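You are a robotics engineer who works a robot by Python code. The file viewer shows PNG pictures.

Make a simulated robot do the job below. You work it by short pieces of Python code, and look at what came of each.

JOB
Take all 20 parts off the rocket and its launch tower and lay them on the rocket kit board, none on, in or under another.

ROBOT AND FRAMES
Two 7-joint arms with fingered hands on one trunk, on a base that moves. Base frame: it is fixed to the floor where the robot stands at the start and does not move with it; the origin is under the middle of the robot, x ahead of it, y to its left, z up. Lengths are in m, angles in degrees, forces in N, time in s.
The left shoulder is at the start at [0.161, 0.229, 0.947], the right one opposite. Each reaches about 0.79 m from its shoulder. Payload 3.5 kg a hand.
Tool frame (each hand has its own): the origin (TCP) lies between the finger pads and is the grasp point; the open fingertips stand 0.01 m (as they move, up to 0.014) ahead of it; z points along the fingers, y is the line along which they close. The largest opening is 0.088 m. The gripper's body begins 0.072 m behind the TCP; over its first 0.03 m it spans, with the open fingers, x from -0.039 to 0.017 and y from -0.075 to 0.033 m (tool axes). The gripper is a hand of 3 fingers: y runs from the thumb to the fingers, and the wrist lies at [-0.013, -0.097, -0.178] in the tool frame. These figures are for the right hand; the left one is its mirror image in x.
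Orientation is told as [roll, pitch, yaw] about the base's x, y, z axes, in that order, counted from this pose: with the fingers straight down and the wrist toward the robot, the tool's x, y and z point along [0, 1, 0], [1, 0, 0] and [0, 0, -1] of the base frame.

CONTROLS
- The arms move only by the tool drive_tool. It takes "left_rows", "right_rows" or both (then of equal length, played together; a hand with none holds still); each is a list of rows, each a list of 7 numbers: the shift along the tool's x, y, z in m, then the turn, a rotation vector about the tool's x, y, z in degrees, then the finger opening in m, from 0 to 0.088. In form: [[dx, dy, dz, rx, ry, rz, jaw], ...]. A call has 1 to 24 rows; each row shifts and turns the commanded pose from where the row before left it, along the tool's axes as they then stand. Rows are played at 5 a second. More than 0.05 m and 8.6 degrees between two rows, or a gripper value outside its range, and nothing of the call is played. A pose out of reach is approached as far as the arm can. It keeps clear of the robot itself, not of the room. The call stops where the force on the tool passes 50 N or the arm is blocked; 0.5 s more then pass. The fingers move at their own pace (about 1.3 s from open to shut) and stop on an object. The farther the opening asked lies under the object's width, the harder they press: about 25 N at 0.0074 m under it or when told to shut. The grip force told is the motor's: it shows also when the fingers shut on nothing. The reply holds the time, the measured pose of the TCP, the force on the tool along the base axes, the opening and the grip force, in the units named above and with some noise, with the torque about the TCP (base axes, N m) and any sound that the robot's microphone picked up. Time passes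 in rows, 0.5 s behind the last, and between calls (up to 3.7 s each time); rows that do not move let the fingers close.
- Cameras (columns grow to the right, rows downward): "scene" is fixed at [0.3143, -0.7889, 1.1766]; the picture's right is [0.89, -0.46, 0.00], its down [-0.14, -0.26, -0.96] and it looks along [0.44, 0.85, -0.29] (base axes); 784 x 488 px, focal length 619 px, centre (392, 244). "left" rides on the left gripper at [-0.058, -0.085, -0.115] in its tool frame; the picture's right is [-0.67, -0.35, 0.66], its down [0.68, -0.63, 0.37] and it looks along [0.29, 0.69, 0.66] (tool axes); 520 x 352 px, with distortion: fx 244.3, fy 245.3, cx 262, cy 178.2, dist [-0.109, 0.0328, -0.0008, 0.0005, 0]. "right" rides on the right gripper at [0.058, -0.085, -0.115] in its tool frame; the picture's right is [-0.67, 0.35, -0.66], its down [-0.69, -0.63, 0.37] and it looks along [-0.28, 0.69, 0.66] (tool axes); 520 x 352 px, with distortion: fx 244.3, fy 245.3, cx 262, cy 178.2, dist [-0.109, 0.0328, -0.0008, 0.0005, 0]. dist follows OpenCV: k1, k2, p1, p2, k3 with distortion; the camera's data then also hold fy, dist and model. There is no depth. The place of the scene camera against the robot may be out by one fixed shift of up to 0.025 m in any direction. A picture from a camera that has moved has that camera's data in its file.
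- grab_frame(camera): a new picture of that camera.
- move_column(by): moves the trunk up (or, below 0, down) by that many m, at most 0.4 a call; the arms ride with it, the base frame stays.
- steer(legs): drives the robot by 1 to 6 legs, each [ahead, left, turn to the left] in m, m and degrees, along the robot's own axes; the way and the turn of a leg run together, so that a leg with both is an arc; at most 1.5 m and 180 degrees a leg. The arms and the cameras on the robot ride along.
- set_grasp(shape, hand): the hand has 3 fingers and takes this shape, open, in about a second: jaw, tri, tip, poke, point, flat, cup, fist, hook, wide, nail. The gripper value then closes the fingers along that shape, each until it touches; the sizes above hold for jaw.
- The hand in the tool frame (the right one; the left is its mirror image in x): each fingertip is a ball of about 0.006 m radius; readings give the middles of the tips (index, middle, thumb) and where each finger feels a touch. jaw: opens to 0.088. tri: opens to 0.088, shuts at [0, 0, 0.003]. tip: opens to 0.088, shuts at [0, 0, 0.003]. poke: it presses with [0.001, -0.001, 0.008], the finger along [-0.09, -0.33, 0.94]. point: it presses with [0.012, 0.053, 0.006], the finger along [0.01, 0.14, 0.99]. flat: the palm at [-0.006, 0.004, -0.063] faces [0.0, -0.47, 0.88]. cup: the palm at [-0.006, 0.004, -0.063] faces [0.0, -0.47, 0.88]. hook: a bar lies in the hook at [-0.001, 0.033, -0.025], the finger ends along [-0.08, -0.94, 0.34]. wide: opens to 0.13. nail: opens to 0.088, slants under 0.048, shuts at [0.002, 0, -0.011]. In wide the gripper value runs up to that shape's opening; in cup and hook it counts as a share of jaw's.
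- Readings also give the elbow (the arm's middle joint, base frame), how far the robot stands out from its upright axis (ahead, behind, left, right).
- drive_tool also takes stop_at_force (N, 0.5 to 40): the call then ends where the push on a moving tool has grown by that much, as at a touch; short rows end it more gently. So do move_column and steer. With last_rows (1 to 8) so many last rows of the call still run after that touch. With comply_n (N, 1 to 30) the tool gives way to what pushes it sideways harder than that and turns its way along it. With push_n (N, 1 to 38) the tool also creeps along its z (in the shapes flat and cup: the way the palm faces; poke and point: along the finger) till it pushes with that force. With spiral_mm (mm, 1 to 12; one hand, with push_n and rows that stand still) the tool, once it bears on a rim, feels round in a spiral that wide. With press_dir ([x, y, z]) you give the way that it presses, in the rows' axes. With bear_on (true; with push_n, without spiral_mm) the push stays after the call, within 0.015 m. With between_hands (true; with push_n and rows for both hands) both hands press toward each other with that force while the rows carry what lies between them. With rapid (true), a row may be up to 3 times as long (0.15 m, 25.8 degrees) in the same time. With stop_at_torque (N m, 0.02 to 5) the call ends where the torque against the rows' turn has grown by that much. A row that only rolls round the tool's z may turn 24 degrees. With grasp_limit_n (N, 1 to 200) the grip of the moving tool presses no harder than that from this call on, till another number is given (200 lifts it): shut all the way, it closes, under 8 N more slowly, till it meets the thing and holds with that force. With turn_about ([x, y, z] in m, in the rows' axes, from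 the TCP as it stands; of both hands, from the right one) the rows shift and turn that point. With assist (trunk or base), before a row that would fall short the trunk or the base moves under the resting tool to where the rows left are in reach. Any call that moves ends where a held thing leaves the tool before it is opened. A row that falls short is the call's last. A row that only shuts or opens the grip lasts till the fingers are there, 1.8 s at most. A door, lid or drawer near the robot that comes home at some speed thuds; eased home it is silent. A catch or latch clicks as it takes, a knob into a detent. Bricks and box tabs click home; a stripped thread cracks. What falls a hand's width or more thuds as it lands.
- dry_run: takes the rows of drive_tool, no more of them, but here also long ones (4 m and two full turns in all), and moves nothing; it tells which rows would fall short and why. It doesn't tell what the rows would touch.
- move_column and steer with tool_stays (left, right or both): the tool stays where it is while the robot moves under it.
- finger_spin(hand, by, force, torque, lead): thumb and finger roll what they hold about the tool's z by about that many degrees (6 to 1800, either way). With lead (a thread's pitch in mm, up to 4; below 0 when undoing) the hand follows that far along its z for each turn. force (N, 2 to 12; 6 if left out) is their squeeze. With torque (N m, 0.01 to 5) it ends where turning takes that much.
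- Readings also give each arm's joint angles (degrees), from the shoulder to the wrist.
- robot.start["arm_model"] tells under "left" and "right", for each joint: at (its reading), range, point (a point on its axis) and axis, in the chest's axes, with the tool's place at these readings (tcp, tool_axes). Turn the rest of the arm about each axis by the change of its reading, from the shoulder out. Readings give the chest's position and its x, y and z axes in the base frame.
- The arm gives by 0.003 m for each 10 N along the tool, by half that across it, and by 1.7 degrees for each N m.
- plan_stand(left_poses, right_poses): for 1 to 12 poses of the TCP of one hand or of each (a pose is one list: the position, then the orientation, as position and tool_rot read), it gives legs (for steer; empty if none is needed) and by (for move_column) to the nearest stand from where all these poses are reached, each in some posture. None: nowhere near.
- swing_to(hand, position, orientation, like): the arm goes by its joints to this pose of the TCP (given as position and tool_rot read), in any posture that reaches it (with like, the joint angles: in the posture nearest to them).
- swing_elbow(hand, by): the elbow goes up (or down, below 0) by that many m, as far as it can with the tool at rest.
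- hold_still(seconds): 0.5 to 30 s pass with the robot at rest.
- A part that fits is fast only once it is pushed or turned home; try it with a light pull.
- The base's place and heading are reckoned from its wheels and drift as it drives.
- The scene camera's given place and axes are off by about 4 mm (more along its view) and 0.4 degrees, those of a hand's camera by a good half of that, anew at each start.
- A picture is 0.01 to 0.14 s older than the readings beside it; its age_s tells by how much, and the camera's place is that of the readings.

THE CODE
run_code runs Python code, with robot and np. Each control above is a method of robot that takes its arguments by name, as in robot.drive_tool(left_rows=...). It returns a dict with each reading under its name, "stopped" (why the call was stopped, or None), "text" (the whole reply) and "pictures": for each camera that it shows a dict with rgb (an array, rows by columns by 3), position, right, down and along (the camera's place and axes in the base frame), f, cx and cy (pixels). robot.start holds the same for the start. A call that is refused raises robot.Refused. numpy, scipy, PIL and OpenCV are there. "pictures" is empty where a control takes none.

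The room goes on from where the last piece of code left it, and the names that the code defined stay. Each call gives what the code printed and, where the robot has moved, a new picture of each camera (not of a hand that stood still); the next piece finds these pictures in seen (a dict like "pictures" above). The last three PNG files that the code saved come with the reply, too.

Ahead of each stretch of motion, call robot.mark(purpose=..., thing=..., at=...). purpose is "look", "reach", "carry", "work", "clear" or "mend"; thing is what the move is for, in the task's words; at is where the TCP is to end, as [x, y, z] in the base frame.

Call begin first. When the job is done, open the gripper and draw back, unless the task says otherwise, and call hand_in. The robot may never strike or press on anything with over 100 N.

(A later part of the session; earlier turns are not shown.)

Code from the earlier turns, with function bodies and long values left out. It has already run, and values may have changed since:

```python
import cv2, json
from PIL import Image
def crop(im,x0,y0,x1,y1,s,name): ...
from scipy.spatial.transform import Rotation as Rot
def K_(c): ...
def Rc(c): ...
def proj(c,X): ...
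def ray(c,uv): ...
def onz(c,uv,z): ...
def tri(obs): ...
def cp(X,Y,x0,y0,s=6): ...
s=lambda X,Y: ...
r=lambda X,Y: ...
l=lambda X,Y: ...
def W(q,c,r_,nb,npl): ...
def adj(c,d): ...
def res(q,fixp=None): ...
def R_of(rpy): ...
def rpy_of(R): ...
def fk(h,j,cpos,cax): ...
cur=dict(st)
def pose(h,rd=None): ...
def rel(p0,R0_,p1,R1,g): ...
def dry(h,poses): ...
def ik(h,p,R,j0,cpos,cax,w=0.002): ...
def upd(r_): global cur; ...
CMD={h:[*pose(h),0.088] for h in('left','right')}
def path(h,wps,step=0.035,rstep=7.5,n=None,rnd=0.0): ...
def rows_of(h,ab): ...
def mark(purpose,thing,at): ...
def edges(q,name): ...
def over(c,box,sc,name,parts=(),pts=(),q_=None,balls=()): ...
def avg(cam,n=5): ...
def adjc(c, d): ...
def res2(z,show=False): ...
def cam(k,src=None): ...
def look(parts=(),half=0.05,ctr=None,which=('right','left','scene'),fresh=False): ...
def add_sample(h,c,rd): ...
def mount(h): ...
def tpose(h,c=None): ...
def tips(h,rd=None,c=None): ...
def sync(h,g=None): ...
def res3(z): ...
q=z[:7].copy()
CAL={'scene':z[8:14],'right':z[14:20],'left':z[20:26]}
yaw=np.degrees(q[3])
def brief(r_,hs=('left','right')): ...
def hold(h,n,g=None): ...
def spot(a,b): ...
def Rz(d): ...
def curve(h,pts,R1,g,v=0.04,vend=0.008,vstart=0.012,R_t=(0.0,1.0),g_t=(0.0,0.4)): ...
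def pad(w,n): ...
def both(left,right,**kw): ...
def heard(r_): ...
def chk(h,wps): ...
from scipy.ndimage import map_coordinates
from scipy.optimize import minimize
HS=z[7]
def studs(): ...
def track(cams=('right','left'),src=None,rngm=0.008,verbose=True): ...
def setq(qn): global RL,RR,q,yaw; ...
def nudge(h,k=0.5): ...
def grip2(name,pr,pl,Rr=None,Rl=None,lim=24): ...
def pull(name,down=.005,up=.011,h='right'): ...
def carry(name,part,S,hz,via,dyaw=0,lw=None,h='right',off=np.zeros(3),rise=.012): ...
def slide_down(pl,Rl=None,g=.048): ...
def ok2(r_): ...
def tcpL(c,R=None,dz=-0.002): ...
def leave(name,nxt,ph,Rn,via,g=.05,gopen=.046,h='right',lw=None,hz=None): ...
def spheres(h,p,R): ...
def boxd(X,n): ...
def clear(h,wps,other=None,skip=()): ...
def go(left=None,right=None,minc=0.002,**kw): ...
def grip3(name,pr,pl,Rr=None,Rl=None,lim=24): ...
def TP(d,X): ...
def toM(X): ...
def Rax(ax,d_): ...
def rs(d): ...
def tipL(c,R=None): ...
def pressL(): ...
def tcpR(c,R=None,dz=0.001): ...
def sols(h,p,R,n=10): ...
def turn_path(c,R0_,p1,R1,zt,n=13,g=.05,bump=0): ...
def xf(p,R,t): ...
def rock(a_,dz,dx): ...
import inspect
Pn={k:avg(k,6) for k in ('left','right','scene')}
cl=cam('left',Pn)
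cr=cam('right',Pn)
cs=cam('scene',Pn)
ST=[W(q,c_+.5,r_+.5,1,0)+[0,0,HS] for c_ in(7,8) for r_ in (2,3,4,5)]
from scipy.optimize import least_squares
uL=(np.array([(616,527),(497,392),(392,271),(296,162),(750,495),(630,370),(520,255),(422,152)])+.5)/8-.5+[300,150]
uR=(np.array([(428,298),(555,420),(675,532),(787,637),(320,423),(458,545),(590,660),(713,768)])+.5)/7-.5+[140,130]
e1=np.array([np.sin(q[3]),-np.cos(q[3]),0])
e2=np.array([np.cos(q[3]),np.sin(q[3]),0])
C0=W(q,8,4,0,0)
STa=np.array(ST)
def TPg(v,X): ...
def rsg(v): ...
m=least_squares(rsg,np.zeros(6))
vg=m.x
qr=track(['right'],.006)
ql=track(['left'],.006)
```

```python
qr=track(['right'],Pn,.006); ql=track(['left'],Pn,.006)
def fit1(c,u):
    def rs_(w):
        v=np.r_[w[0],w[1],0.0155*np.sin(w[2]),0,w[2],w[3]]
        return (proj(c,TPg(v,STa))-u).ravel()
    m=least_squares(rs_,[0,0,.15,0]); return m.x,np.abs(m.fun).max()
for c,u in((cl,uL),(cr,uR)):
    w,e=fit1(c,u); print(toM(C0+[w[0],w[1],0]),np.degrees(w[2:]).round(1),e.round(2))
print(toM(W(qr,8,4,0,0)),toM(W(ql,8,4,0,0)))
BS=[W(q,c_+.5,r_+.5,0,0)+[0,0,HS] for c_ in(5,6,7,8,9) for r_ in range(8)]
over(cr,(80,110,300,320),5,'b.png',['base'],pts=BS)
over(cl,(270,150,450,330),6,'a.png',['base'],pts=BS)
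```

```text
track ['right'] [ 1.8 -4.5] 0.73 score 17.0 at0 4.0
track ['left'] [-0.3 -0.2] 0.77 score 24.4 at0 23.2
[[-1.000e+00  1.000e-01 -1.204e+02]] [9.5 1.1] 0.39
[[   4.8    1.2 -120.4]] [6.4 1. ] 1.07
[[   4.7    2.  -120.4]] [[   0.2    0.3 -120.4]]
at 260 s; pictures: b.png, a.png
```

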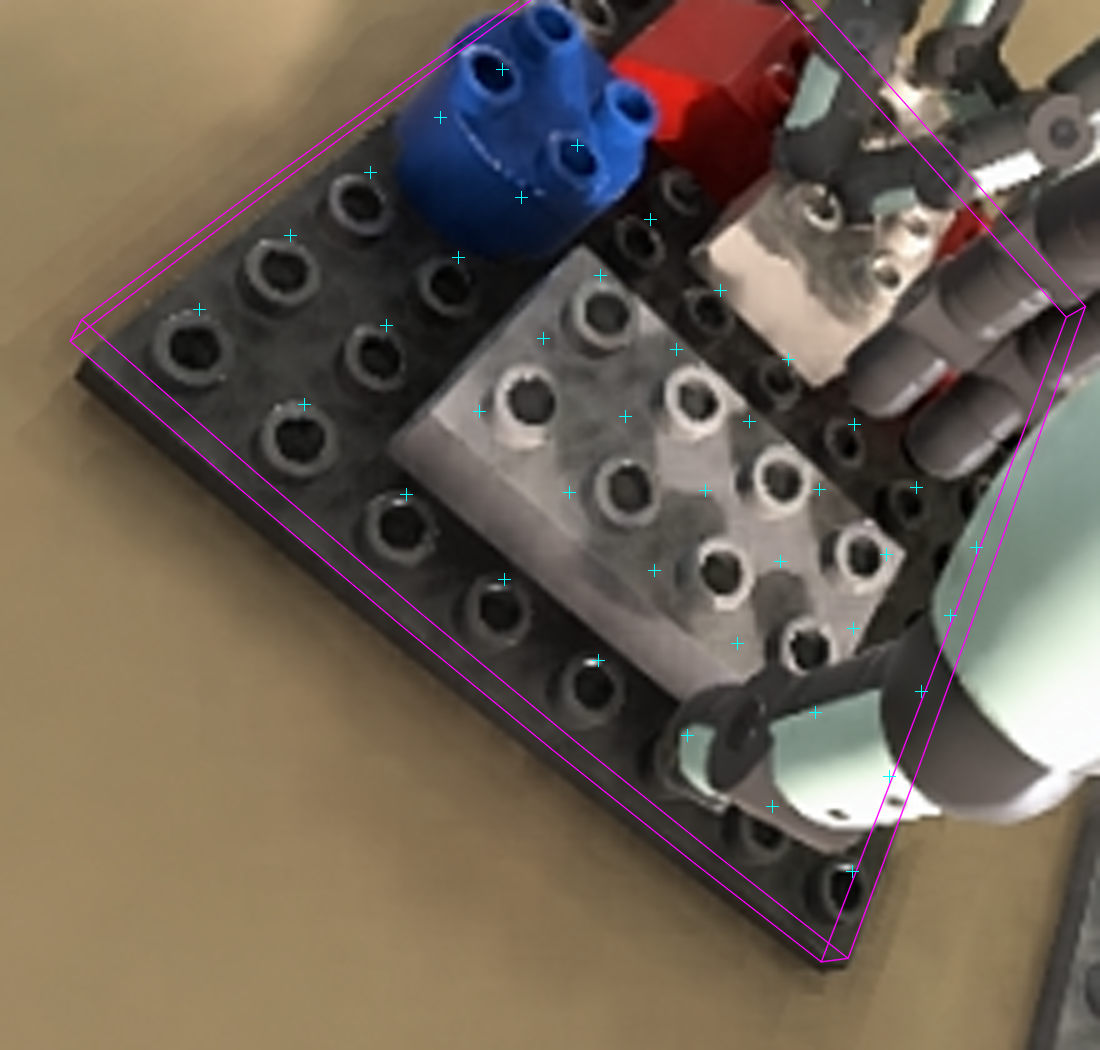

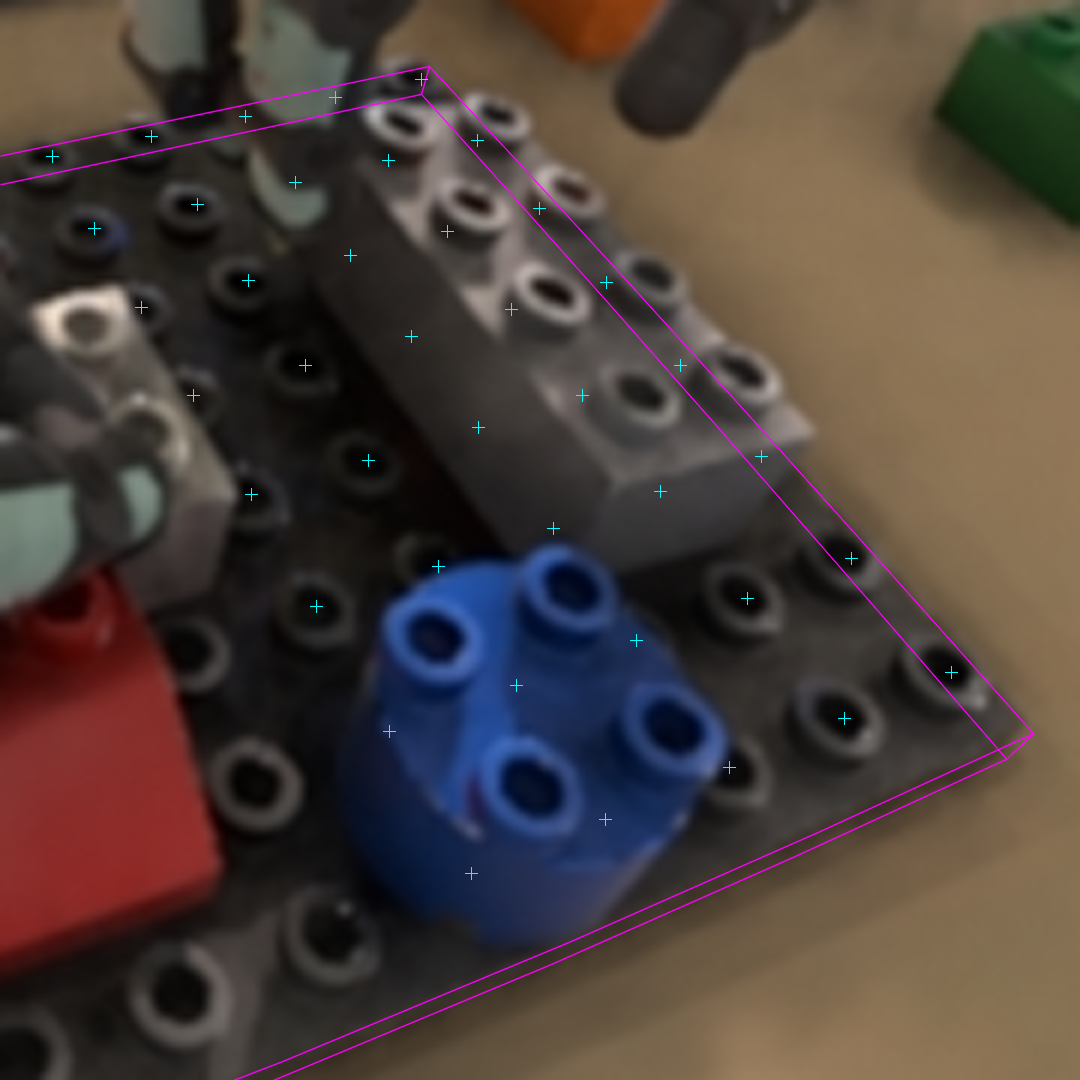

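```python
print(CAL)
B=np.r_[tips('left'),tips('right')]
a=over(cl,(270,130,410,230),7,None,balls=B); b=over(cs,(360,235,450,299),11,None,balls=B); c=over(cr,(200,130,300,280),6,None,balls=B)
Image.fromarray(a).save('a.png');Image.fromarray(b).save('b.png');Image.fromarray(c).save('c.png')
qs=track(['scene'],Pn,.006)
```

```text
{'scene': array([-0.00581084,  0.01378879,  0.01681113,  0.0020562 , -0.00212029,
       -0.00098301]), 'right': array([ 0.00084618,  0.00328507, -0.00292319,  0.00532384, -0.00389099,
       -0.00188149]), 'left': array([-3.28913197e-03, -2.68287562e-05,  2.26250825e-04, -3.14206068e-03,
       -2.67236681e-03, -2.40463049e-03])}
track ['scene'] [-1.1 -2.1] 0.81 score 10.0 at0 4.9
at 260 s; pictures: a.png, b.png, c.png
```

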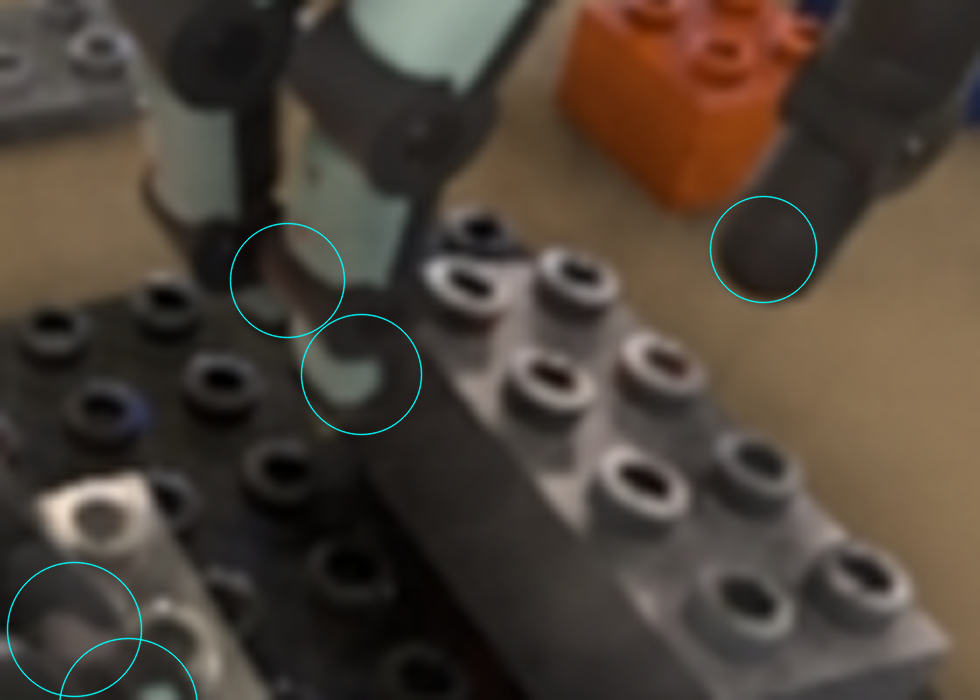

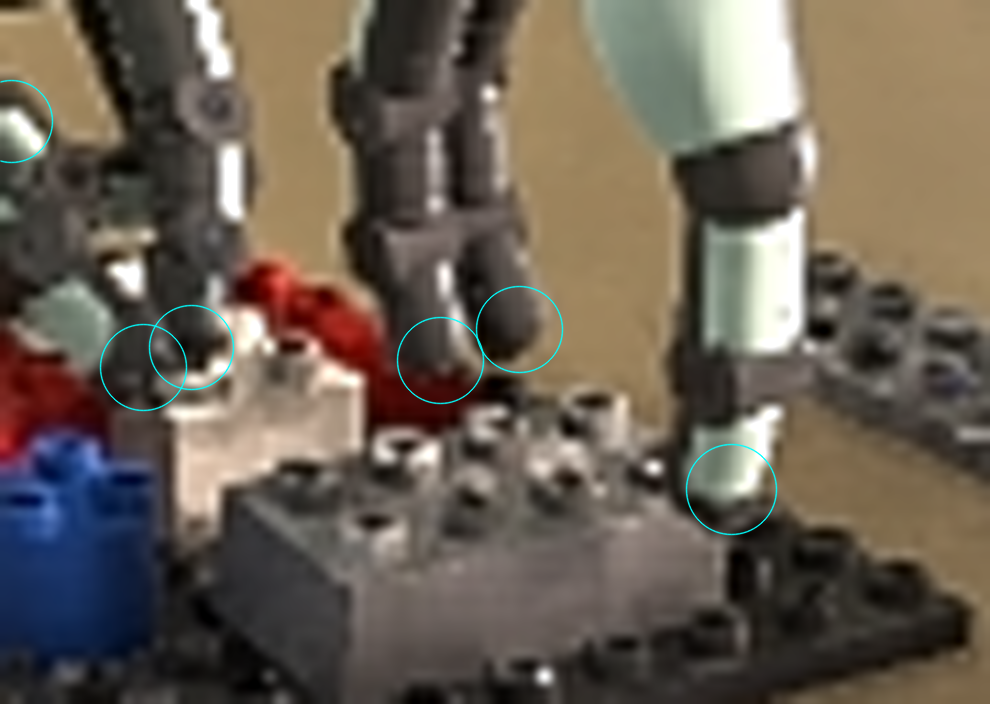

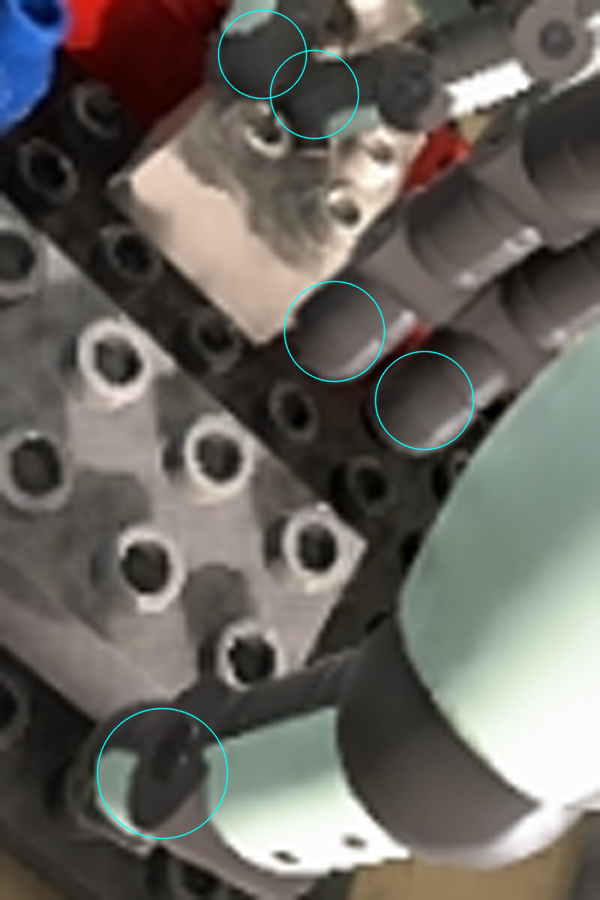

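```python
def track3(cams=('right','left'),src=None,d0=(0,0,0,0),only_base=False):
    S=np.array(studs()); 
    if only_base: S=S[S[:,2]==0]
    cs=[adjc(src[k] if src else avg(k,3),CAL[k]) for k in cams]
    G=[cv2.GaussianBlur(np.log(c['rgb'].max(2).astype(np.float32)+15),(0,0),.5) for c in cs]
    a=np.linspace(0,2*np.pi,10,endpoint=False); ring=np.c_[np.cos(a),np.sin(a),0*a]
    offs=np.r_[ring*.0039,ring[::2]*.001]
    def mk(d):
        qq=q.copy();qq[0]+=d[0];qq[1]+=d[1];qq[3]+=d[2]/.07;qq[2]+=d[3]; return qq
    def score(d):
        qq=mk(d)
        e1=np.array([np.sin(qq[3]),-np.cos(qq[3]),0]); e2=np.array([np.cos(qq[3]),np.sin(qq[3]),0])
        X=qq[:3]+np.outer(S[:,0]-5,e1)*qq[4]+np.outer(S[:,1]-4,e2)*qq[4]+np.outer(S[:,2]*qq[5]+S[:,3]*qq[6]+HS,[0,0,1])
        XX=(X[:,None]+offs).reshape(-1,3); s_=0
        for c,g in zip(cs,G):
            uv=proj(c,XX); v=map_coordinates(g,[uv[:,1],uv[:,0]],order=1,mode='nearest').reshape(len(X),-1)
            s_+=np.clip(np.percentile(v[:,:10],35,axis=1)-v[:,10:].mean(1),0,.6).sum()
        return -s_
    gr=np.arange(-.006,.0061,.002)
    best=min(((d0[0]+x,d0[1]+y,d0[2]+t,d0[3]+zz) for x in gr for y in gr for t in(-.003,0,.003) for zz in(-.004,-.002,0,.002)),key=score)
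    m=minimize(score,best,method='Nelder-Mead',options=dict(initial_simplex=np.array(best)+np.r_[np.zeros((1,4)),np.eye(4)*.001],xatol=5e-5,fatol=1e-3))
    print('track3',(m.x[[0,1,3]]*1000).round(1),np.degrees(m.x[2]/.07).round(2),'score',round(-m.fun,1),'at0',round(-score([0,0,0,0]),1))
    return mk(m.x)
q3=track3(src=Pn,only_base=True); print(q3,toM(W(q3,8,4,0,0)))
BS=[W(q3,c_+.5,r_+.5,0,0)+[0,0,HS] for c_ in(0,1,5,6,7,8,9) for r_ in range(8)]
over(cr,(80,80,300,320),4,'b.png',['base','white24','blueround'],pts=BS,q_=q3)
over(cl,(180,150,450,352),4,'a.png',['base','white24','blueround','rednear'],pts=BS,q_=q3)
over(cs,(320,245,455,320),8,'c.png',['base','white24','blueround','rednear'],q_=q3)
```

```text
track3 [-0.3  0.3  0.6] 0.24 score 21.1 at0 20.5
[0.72240867 0.03036579 0.816981   0.11147721 0.0157734  0.01908947
 0.00588121] [[  -0.3   -0.  -119.8]]
at 260 s; pictures: b.png, a.png, c.png
```

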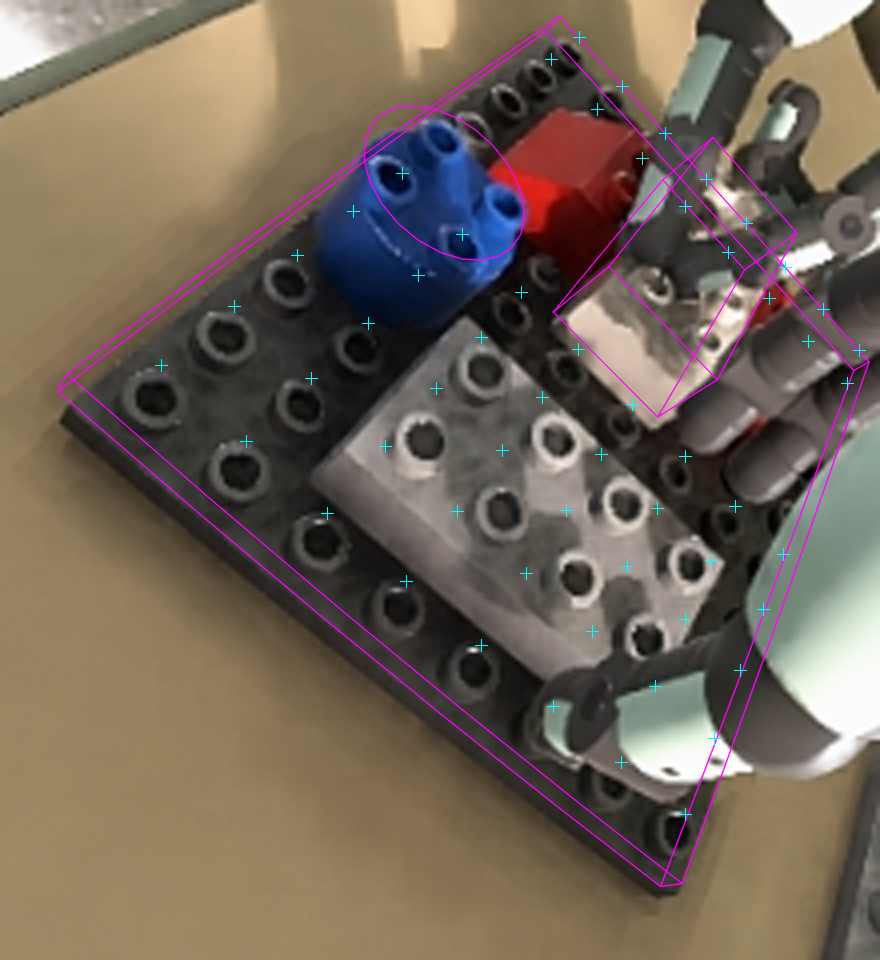

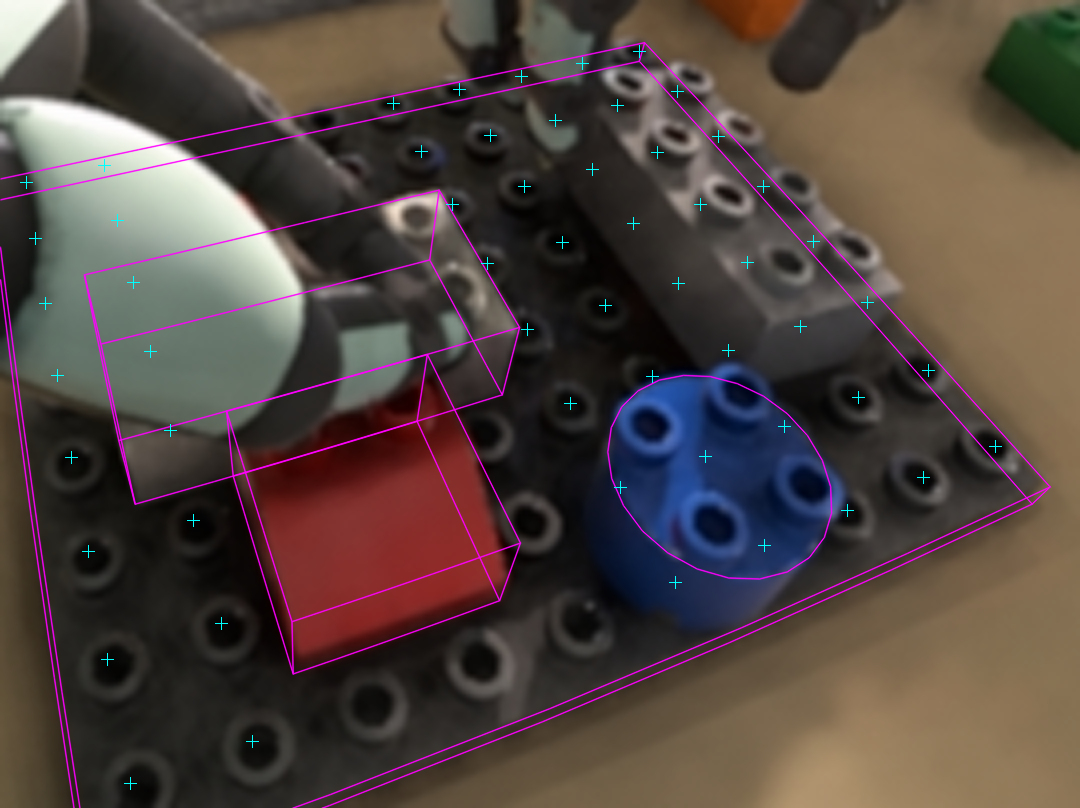

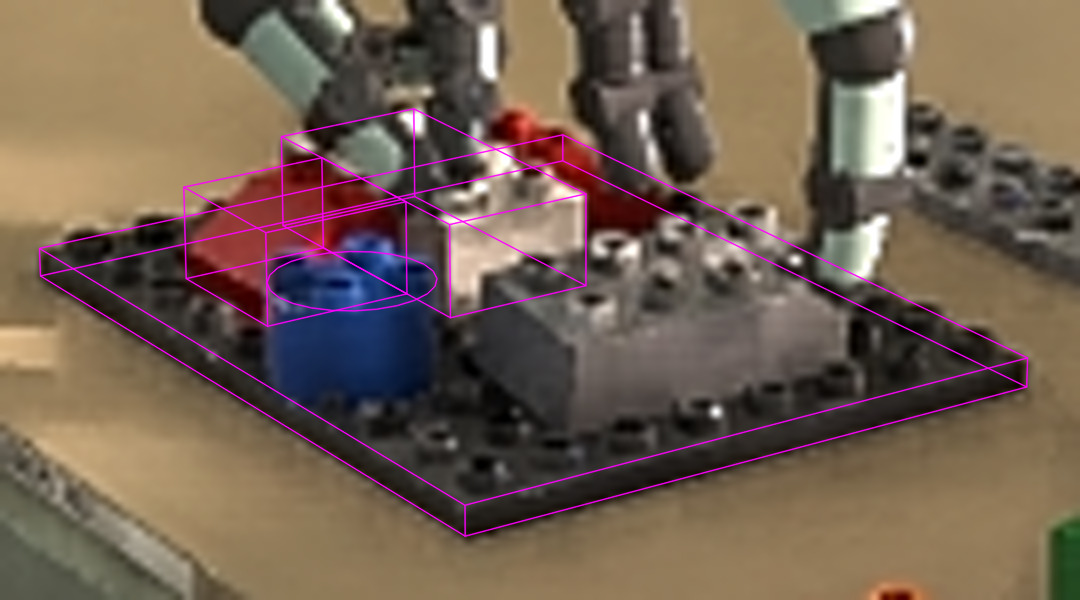

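```python
ez=np.array([0,0,1.])
def fromM(a,b,zz): return W(q,8,4,6,1)+(e1*a+e2*b+ez*zz)/1000
nudge('right',1.0)
ft=np.array(cur['right_fingertips']); midt=(ft[:2].mean(0)+ft[2])/2; print(ft,midt)
Rg=Rax(e2,7)@R_of([0,0,yaw+90.8])
pg=fromM(3,1.5,-106.6)-Rg@midt
print(rpy_of(Rg),toM(pg+ft@Rg.T))
c=CMD['right'][0]
wr=curve('right',[c+(pg-c)*[.7,.7,.15],pg],Rg,.046,v=.012,vend=.004,vstart=.006,R_t=(0,.7))
print(len(wr),chk('right',wr),clear('right',wr,skip=('grey24','base')))
```

```text
[[ 0.0051  0.0277  0.0044]
 [-0.0092  0.0289  0.003 ]
 [-0.0008 -0.0304  0.0029]] [-0.001425 -0.00105   0.0033  ]
[-0.09822436 -6.99931425 96.9561847 ] [[ -25.6   -5.4 -104.2]
 [ -26.8    8.9 -102.6]
 [  32.2    1.3 -109.8]]
4 [10, 11, 11, 11] ((np.float64(0.043), 'white24', 7, 3), (np.float64(0.059), 'hand', [7, 7], 3))
at 260 s; pictures: none, as the robot has not moved
```

```python
mark('mend','grey 2x4 brick',pg)
r_=go(right=wr+[(pg,Rg,.046)]+[(pg,Rg,0)]*3,grasp_limit_n=24,rstep=8.5)
print(toM(tips('right')))
look(['grey24'],.045)
```

```text
clearance right (np.float64(0.035), 'grey24', 7, 7) (np.float64(0.059), 'hand', [7, 7], 3)
t 263.0 stopped: None ['left_mean force: [1.64, -1.15, 26.83]', 'left_touch: [[0.0013, 0.0042, 0.0056], -, [0.0008, -0.008, 0.0064]]', 'right_mean force: [-0.2, 0.19, 1.92]', 'right_touch: [[0.0062, 0.016, 0.0035], [-0.0092, 0.0158, 0.0054], [0.0004, -0.0164, 0.0027]]']
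  l [0.7123 0.0476 0.8395] [-45.8  -0.3   8. ] F [0.9, -1.4, 25.0] M [-0.01, -0.04, 0.06] gap 0.0007 grip 0.1 err [-1.8 -0.8 10.4]
  r [ 0.7267 -0.0211  0.8367] [-0.  -6.9 97.3] F [-0.3, 0.7, 0.1] M [0.04, -0.02, -0.05] gap 0.0198 grip 24.8 err [-1.3 -1.8  3.1]
[[ -11.8   -8.2 -101.9]
 [ -13.3    7.2 -101.8]
 [  20.    -1.1 -104. ]]
at 263 s; pictures: scene, right, a.png
```

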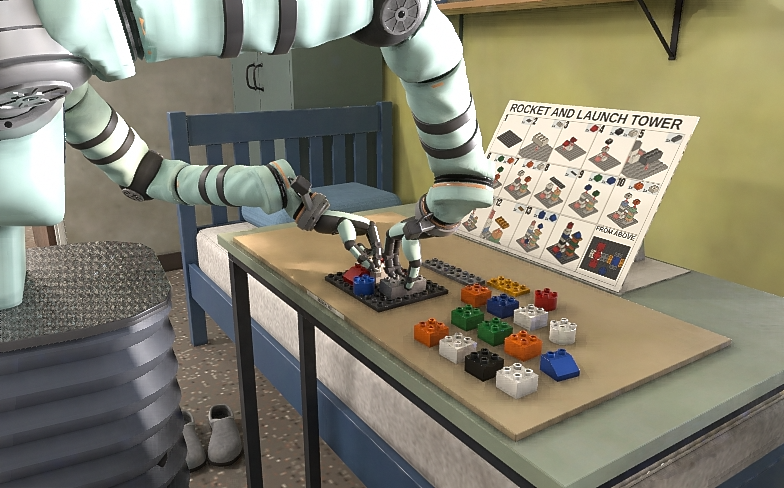

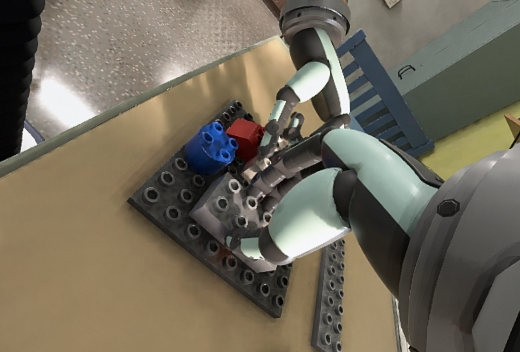

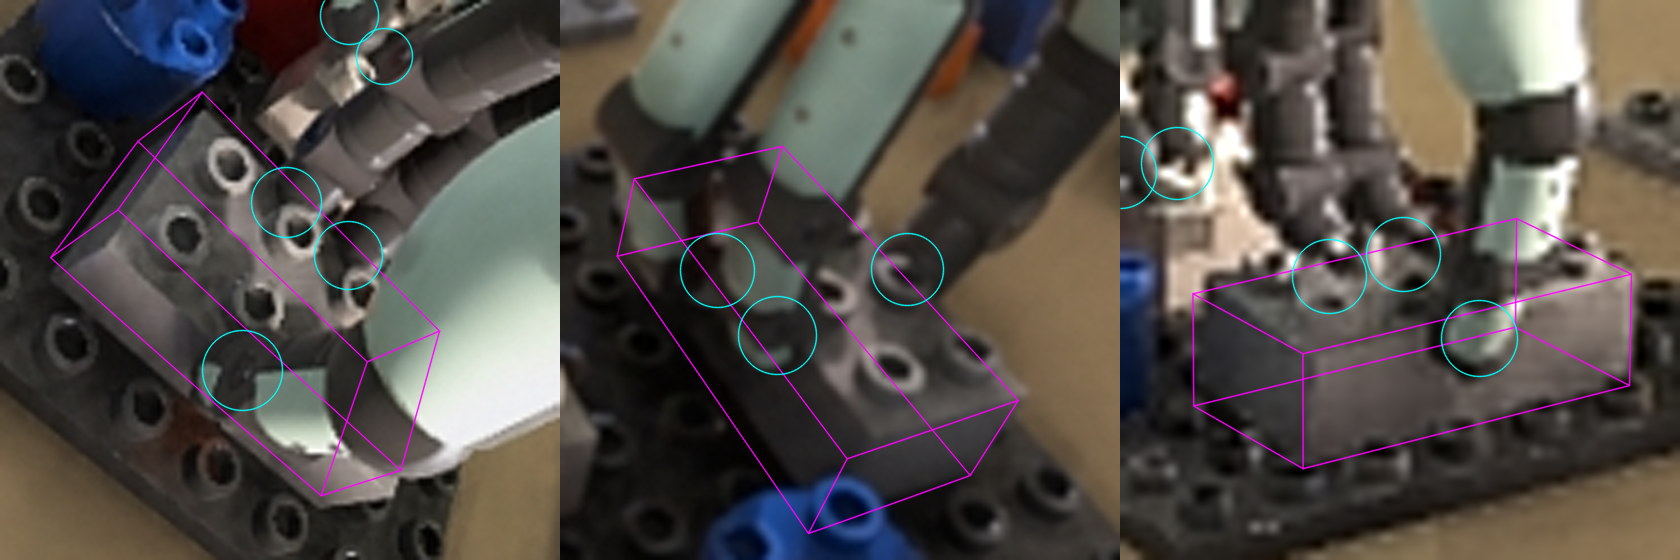

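```python
Pn={k:avg(k,6) for k in ('left','right','scene')}
cl=cam('left',Pn); cr=cam('right',Pn); cs=cam('scene',Pn)
over(cl,(290,130,440,280),7,'a.png')
over(cr,(170,130,310,290),7,'b.png')
over(cs,(355,245,445,310),13,'c.png')
print(cur['text'])
```

```text
time: 263.0
left_position: [0.7132, 0.0474, 0.8411]
left_tool_rot: [-45.7, -0.3, 8.0]
left_force: [0.9, -1.4, 25.0]
left_mean force: [1.64, -1.15, 26.83]
left_moment: [-0.01, -0.04, 0.06]
left_finger_gap: 0.0007
left_grasp_force: 0.1
left_shape: tip
left_fingertips: [[-0.0018, 0.0035, 0.0032], [0.0077, -0.0033, -0.0405], [-0.0034, -0.0085, 0.003]]
left_touch: [[0.0013, 0.0042, 0.0056], -, [0.0008, -0.008, 0.0064]]
left_joint angles: [33.8, 39.5, -46.2, 108.6, 33.3, -50.9, 104.8]
left_elbow: [0.4243, 0.3969, 0.9495]
right_position: [0.7253, -0.0215, 0.8363]
right_tool_rot: [-0.1, -6.8, 97.4]
right_force: [-0.3, 0.7, 0.1]
right_mean force: [-0.2, 0.19, 1.92]
right_moment: [0.04, -0.02, -0.05]
right_finger_gap: 0.0198
right_grasp_force: 24.8
right_shape: jaw
right_fingertips: [[0.0064, 0.0156, 0.0037], [-0.009, 0.0168, 0.0037], [0.0, -0.0163, 0.0019]]
right_touch: [[0.0062, 0.016, 0.0035], [-0.0092, 0.0158, 0.0054], [0.0004, -0.0164, 0.0027]]
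right_joint angles: [106.5, 25.9, -139.0, 71.5, -137.1, -45.4, -108.5]
right_elbow: [0.5873, -0.2407, 1.2146]
right joints allow a turn about the tool's z of: [230.0, -60.0]
trunk travel left (down, up): [-0.238, 0.216]
robot x, y, heading: [0.2174, 0.0002, 0.4]
stands out: [0.593, 0.236, 0.47, 0.306]
chest position: [0.222, -0.0008, 1.1625]
chest axes: [[0.9923, 0.0028, -0.1241], [-0.0029, 1.0, 0.0], [0.1241, 0.0003, 0.9923]]
at 263 s; pictures: a.png, b.png, c.png
```

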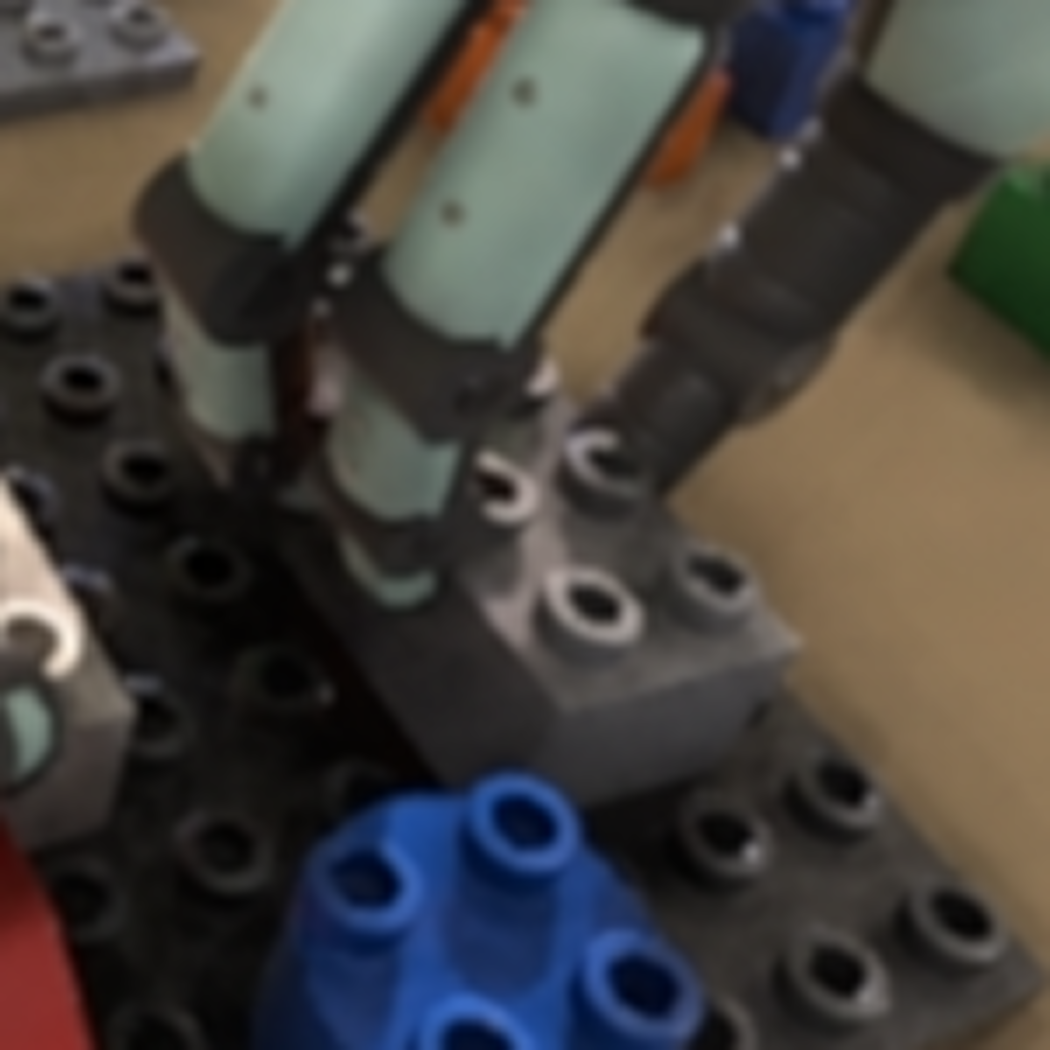

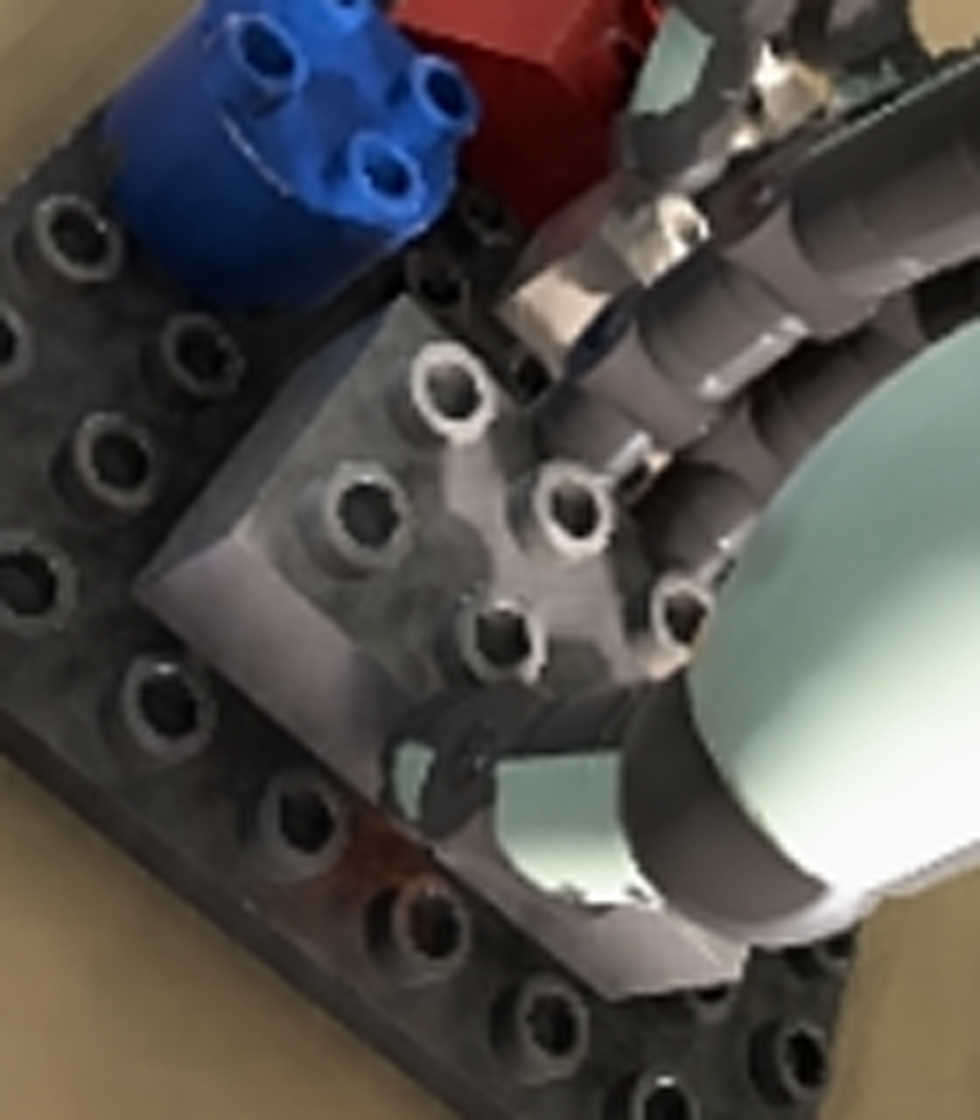

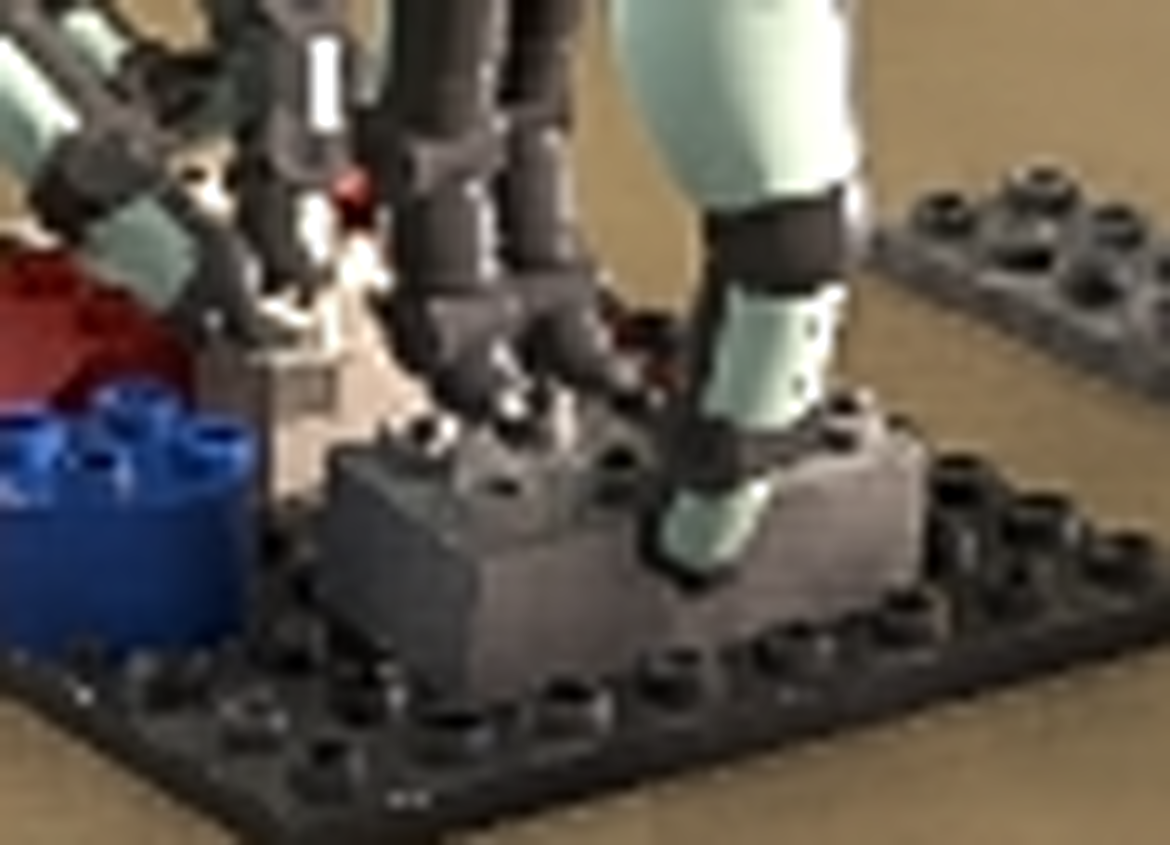

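```python
p0,R0_=tpose('right'); pc,Rc_,_=CMD['right']
piv=fromM(17,0,-118)
wr=[]
for f_ in (.2,.45,.7,1.):
    Q=Rax(e2,4*f_); wr.append((piv+Q@(pc-piv)+np.array([0,0,.014*f_])+e1*.001*f_,Q@Rc_,0))
mark('work','grey 2x4 brick, pull it off',wr[-1][0])
r_=go(right=wr)
print(toM(tips('right')))
look(['grey24'],.045)
```

```text
t 264.4 stopped: stopped in row 4 (right hand): the held thing left the tool; the commanded pose is now the measured one ['left_touch: [[0.0022, 0.0038, 0.0081], -, [0.0045, -0.0096, 0.0083]]', 'stopped in row 4 (right hand): the held thing left the tool; the commanded pose is now the measured one']
  l [0.7141 0.046  0.8424] [-46.1  -0.2   8. ] F [-0.1, -0.6, 4.1] M [-0.01, 0.02, 0.03] gap 0.0001 grip 0.4 err [-0.  -2.4 13.4]
  r [ 0.7303 -0.0209  0.8473] [ -0.  -10.2  97.2] F [0.0, 0.7, 0.2] M [-0.01, 0.02, 0.01] gap 0.0061 grip 24.3 err [0. 0. 0.]
[[  6.1  -1.  -87.7]
 [  0.3  10.5 -89.1]
 [ -2.9   2.6 -83.2]]
at 264 s; pictures: scene, right, a.png
```

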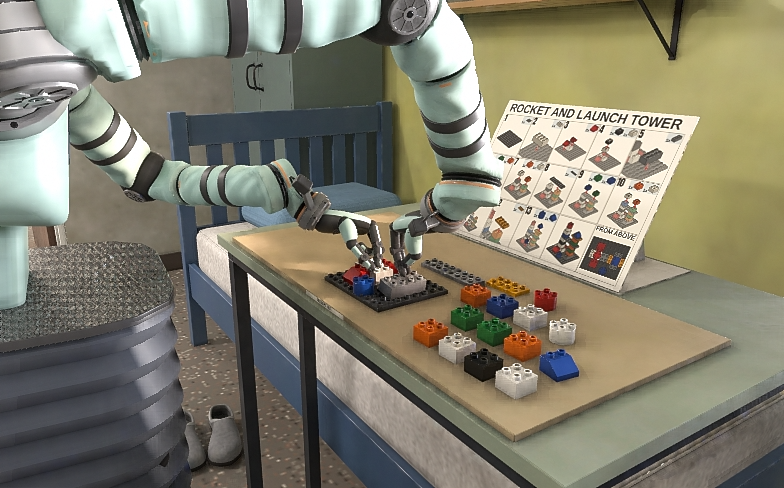

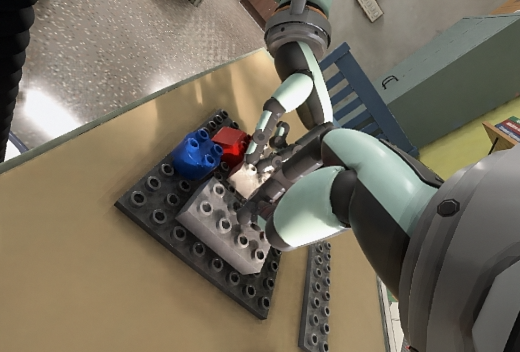

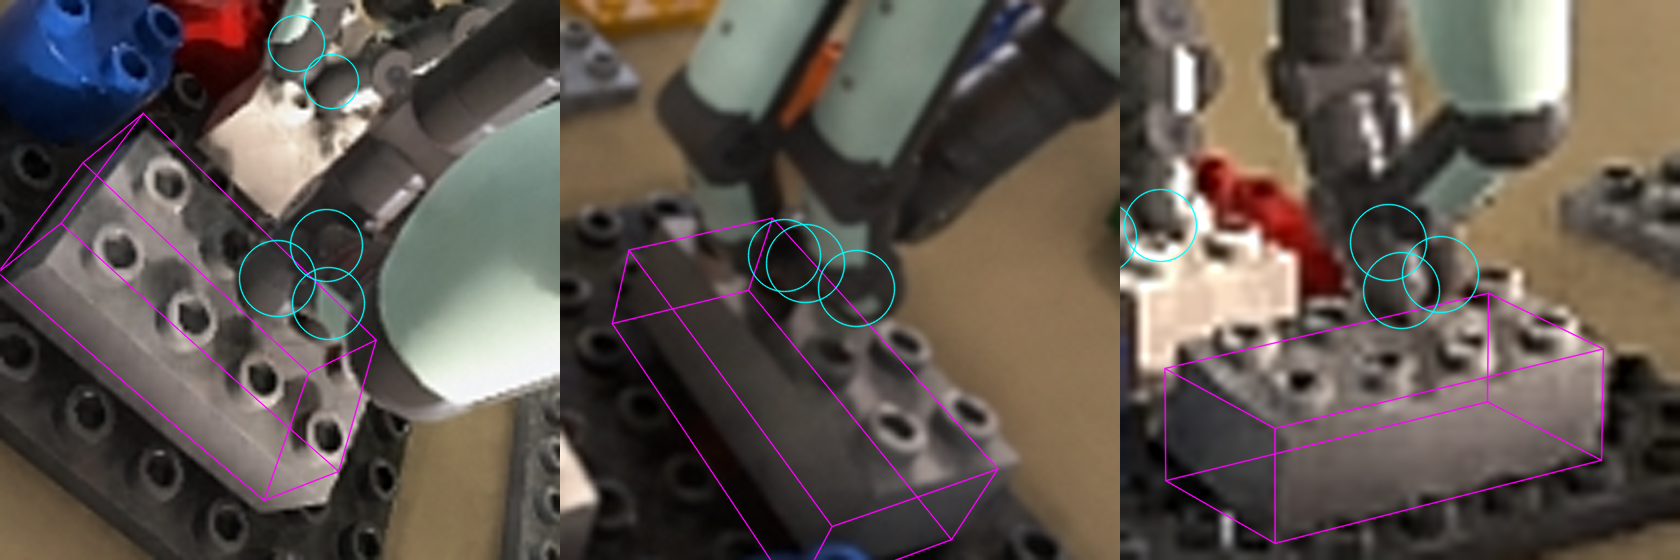

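```python
sync('left',0.003)
Pn={k:avg(k,6) for k in ('left','right','scene')}
cl=cam('left',Pn); cr=cam('right',Pn); cs=cam('scene',Pn)
qr=track(['right'],Pn,.006); ql=track(['left'],Pn,.006); qs=track(['scene'],Pn,.006)
over(cl,(300,150,450,290),8,'a.png',['grey24','blueround'],pts=ST)
over(cr,(140,150,290,300),7,'b.png',['grey24','blueround'],pts=ST)
over(cs,(345,255,455,320),11,'c.png',['grey24','blueround','base'],pts=ST)
print(toM(tips('left')))
```

```text
track ['right'] [ 0.9 -5.5] 0.53 score 15.8 at0 2.4
track ['left'] [-0.8 -1.3] 0.35 score 23.3 at0 14.3
track ['scene'] [-2.  -2.5] 0.27 score 9.8 at0 3.3
[[-61.   -3.6 -95.8]
 [-98.4 -10.8 -71.1]
 [-61.6 -14.9 -95.9]]
at 264 s; pictures: a.png, b.png, c.png
```

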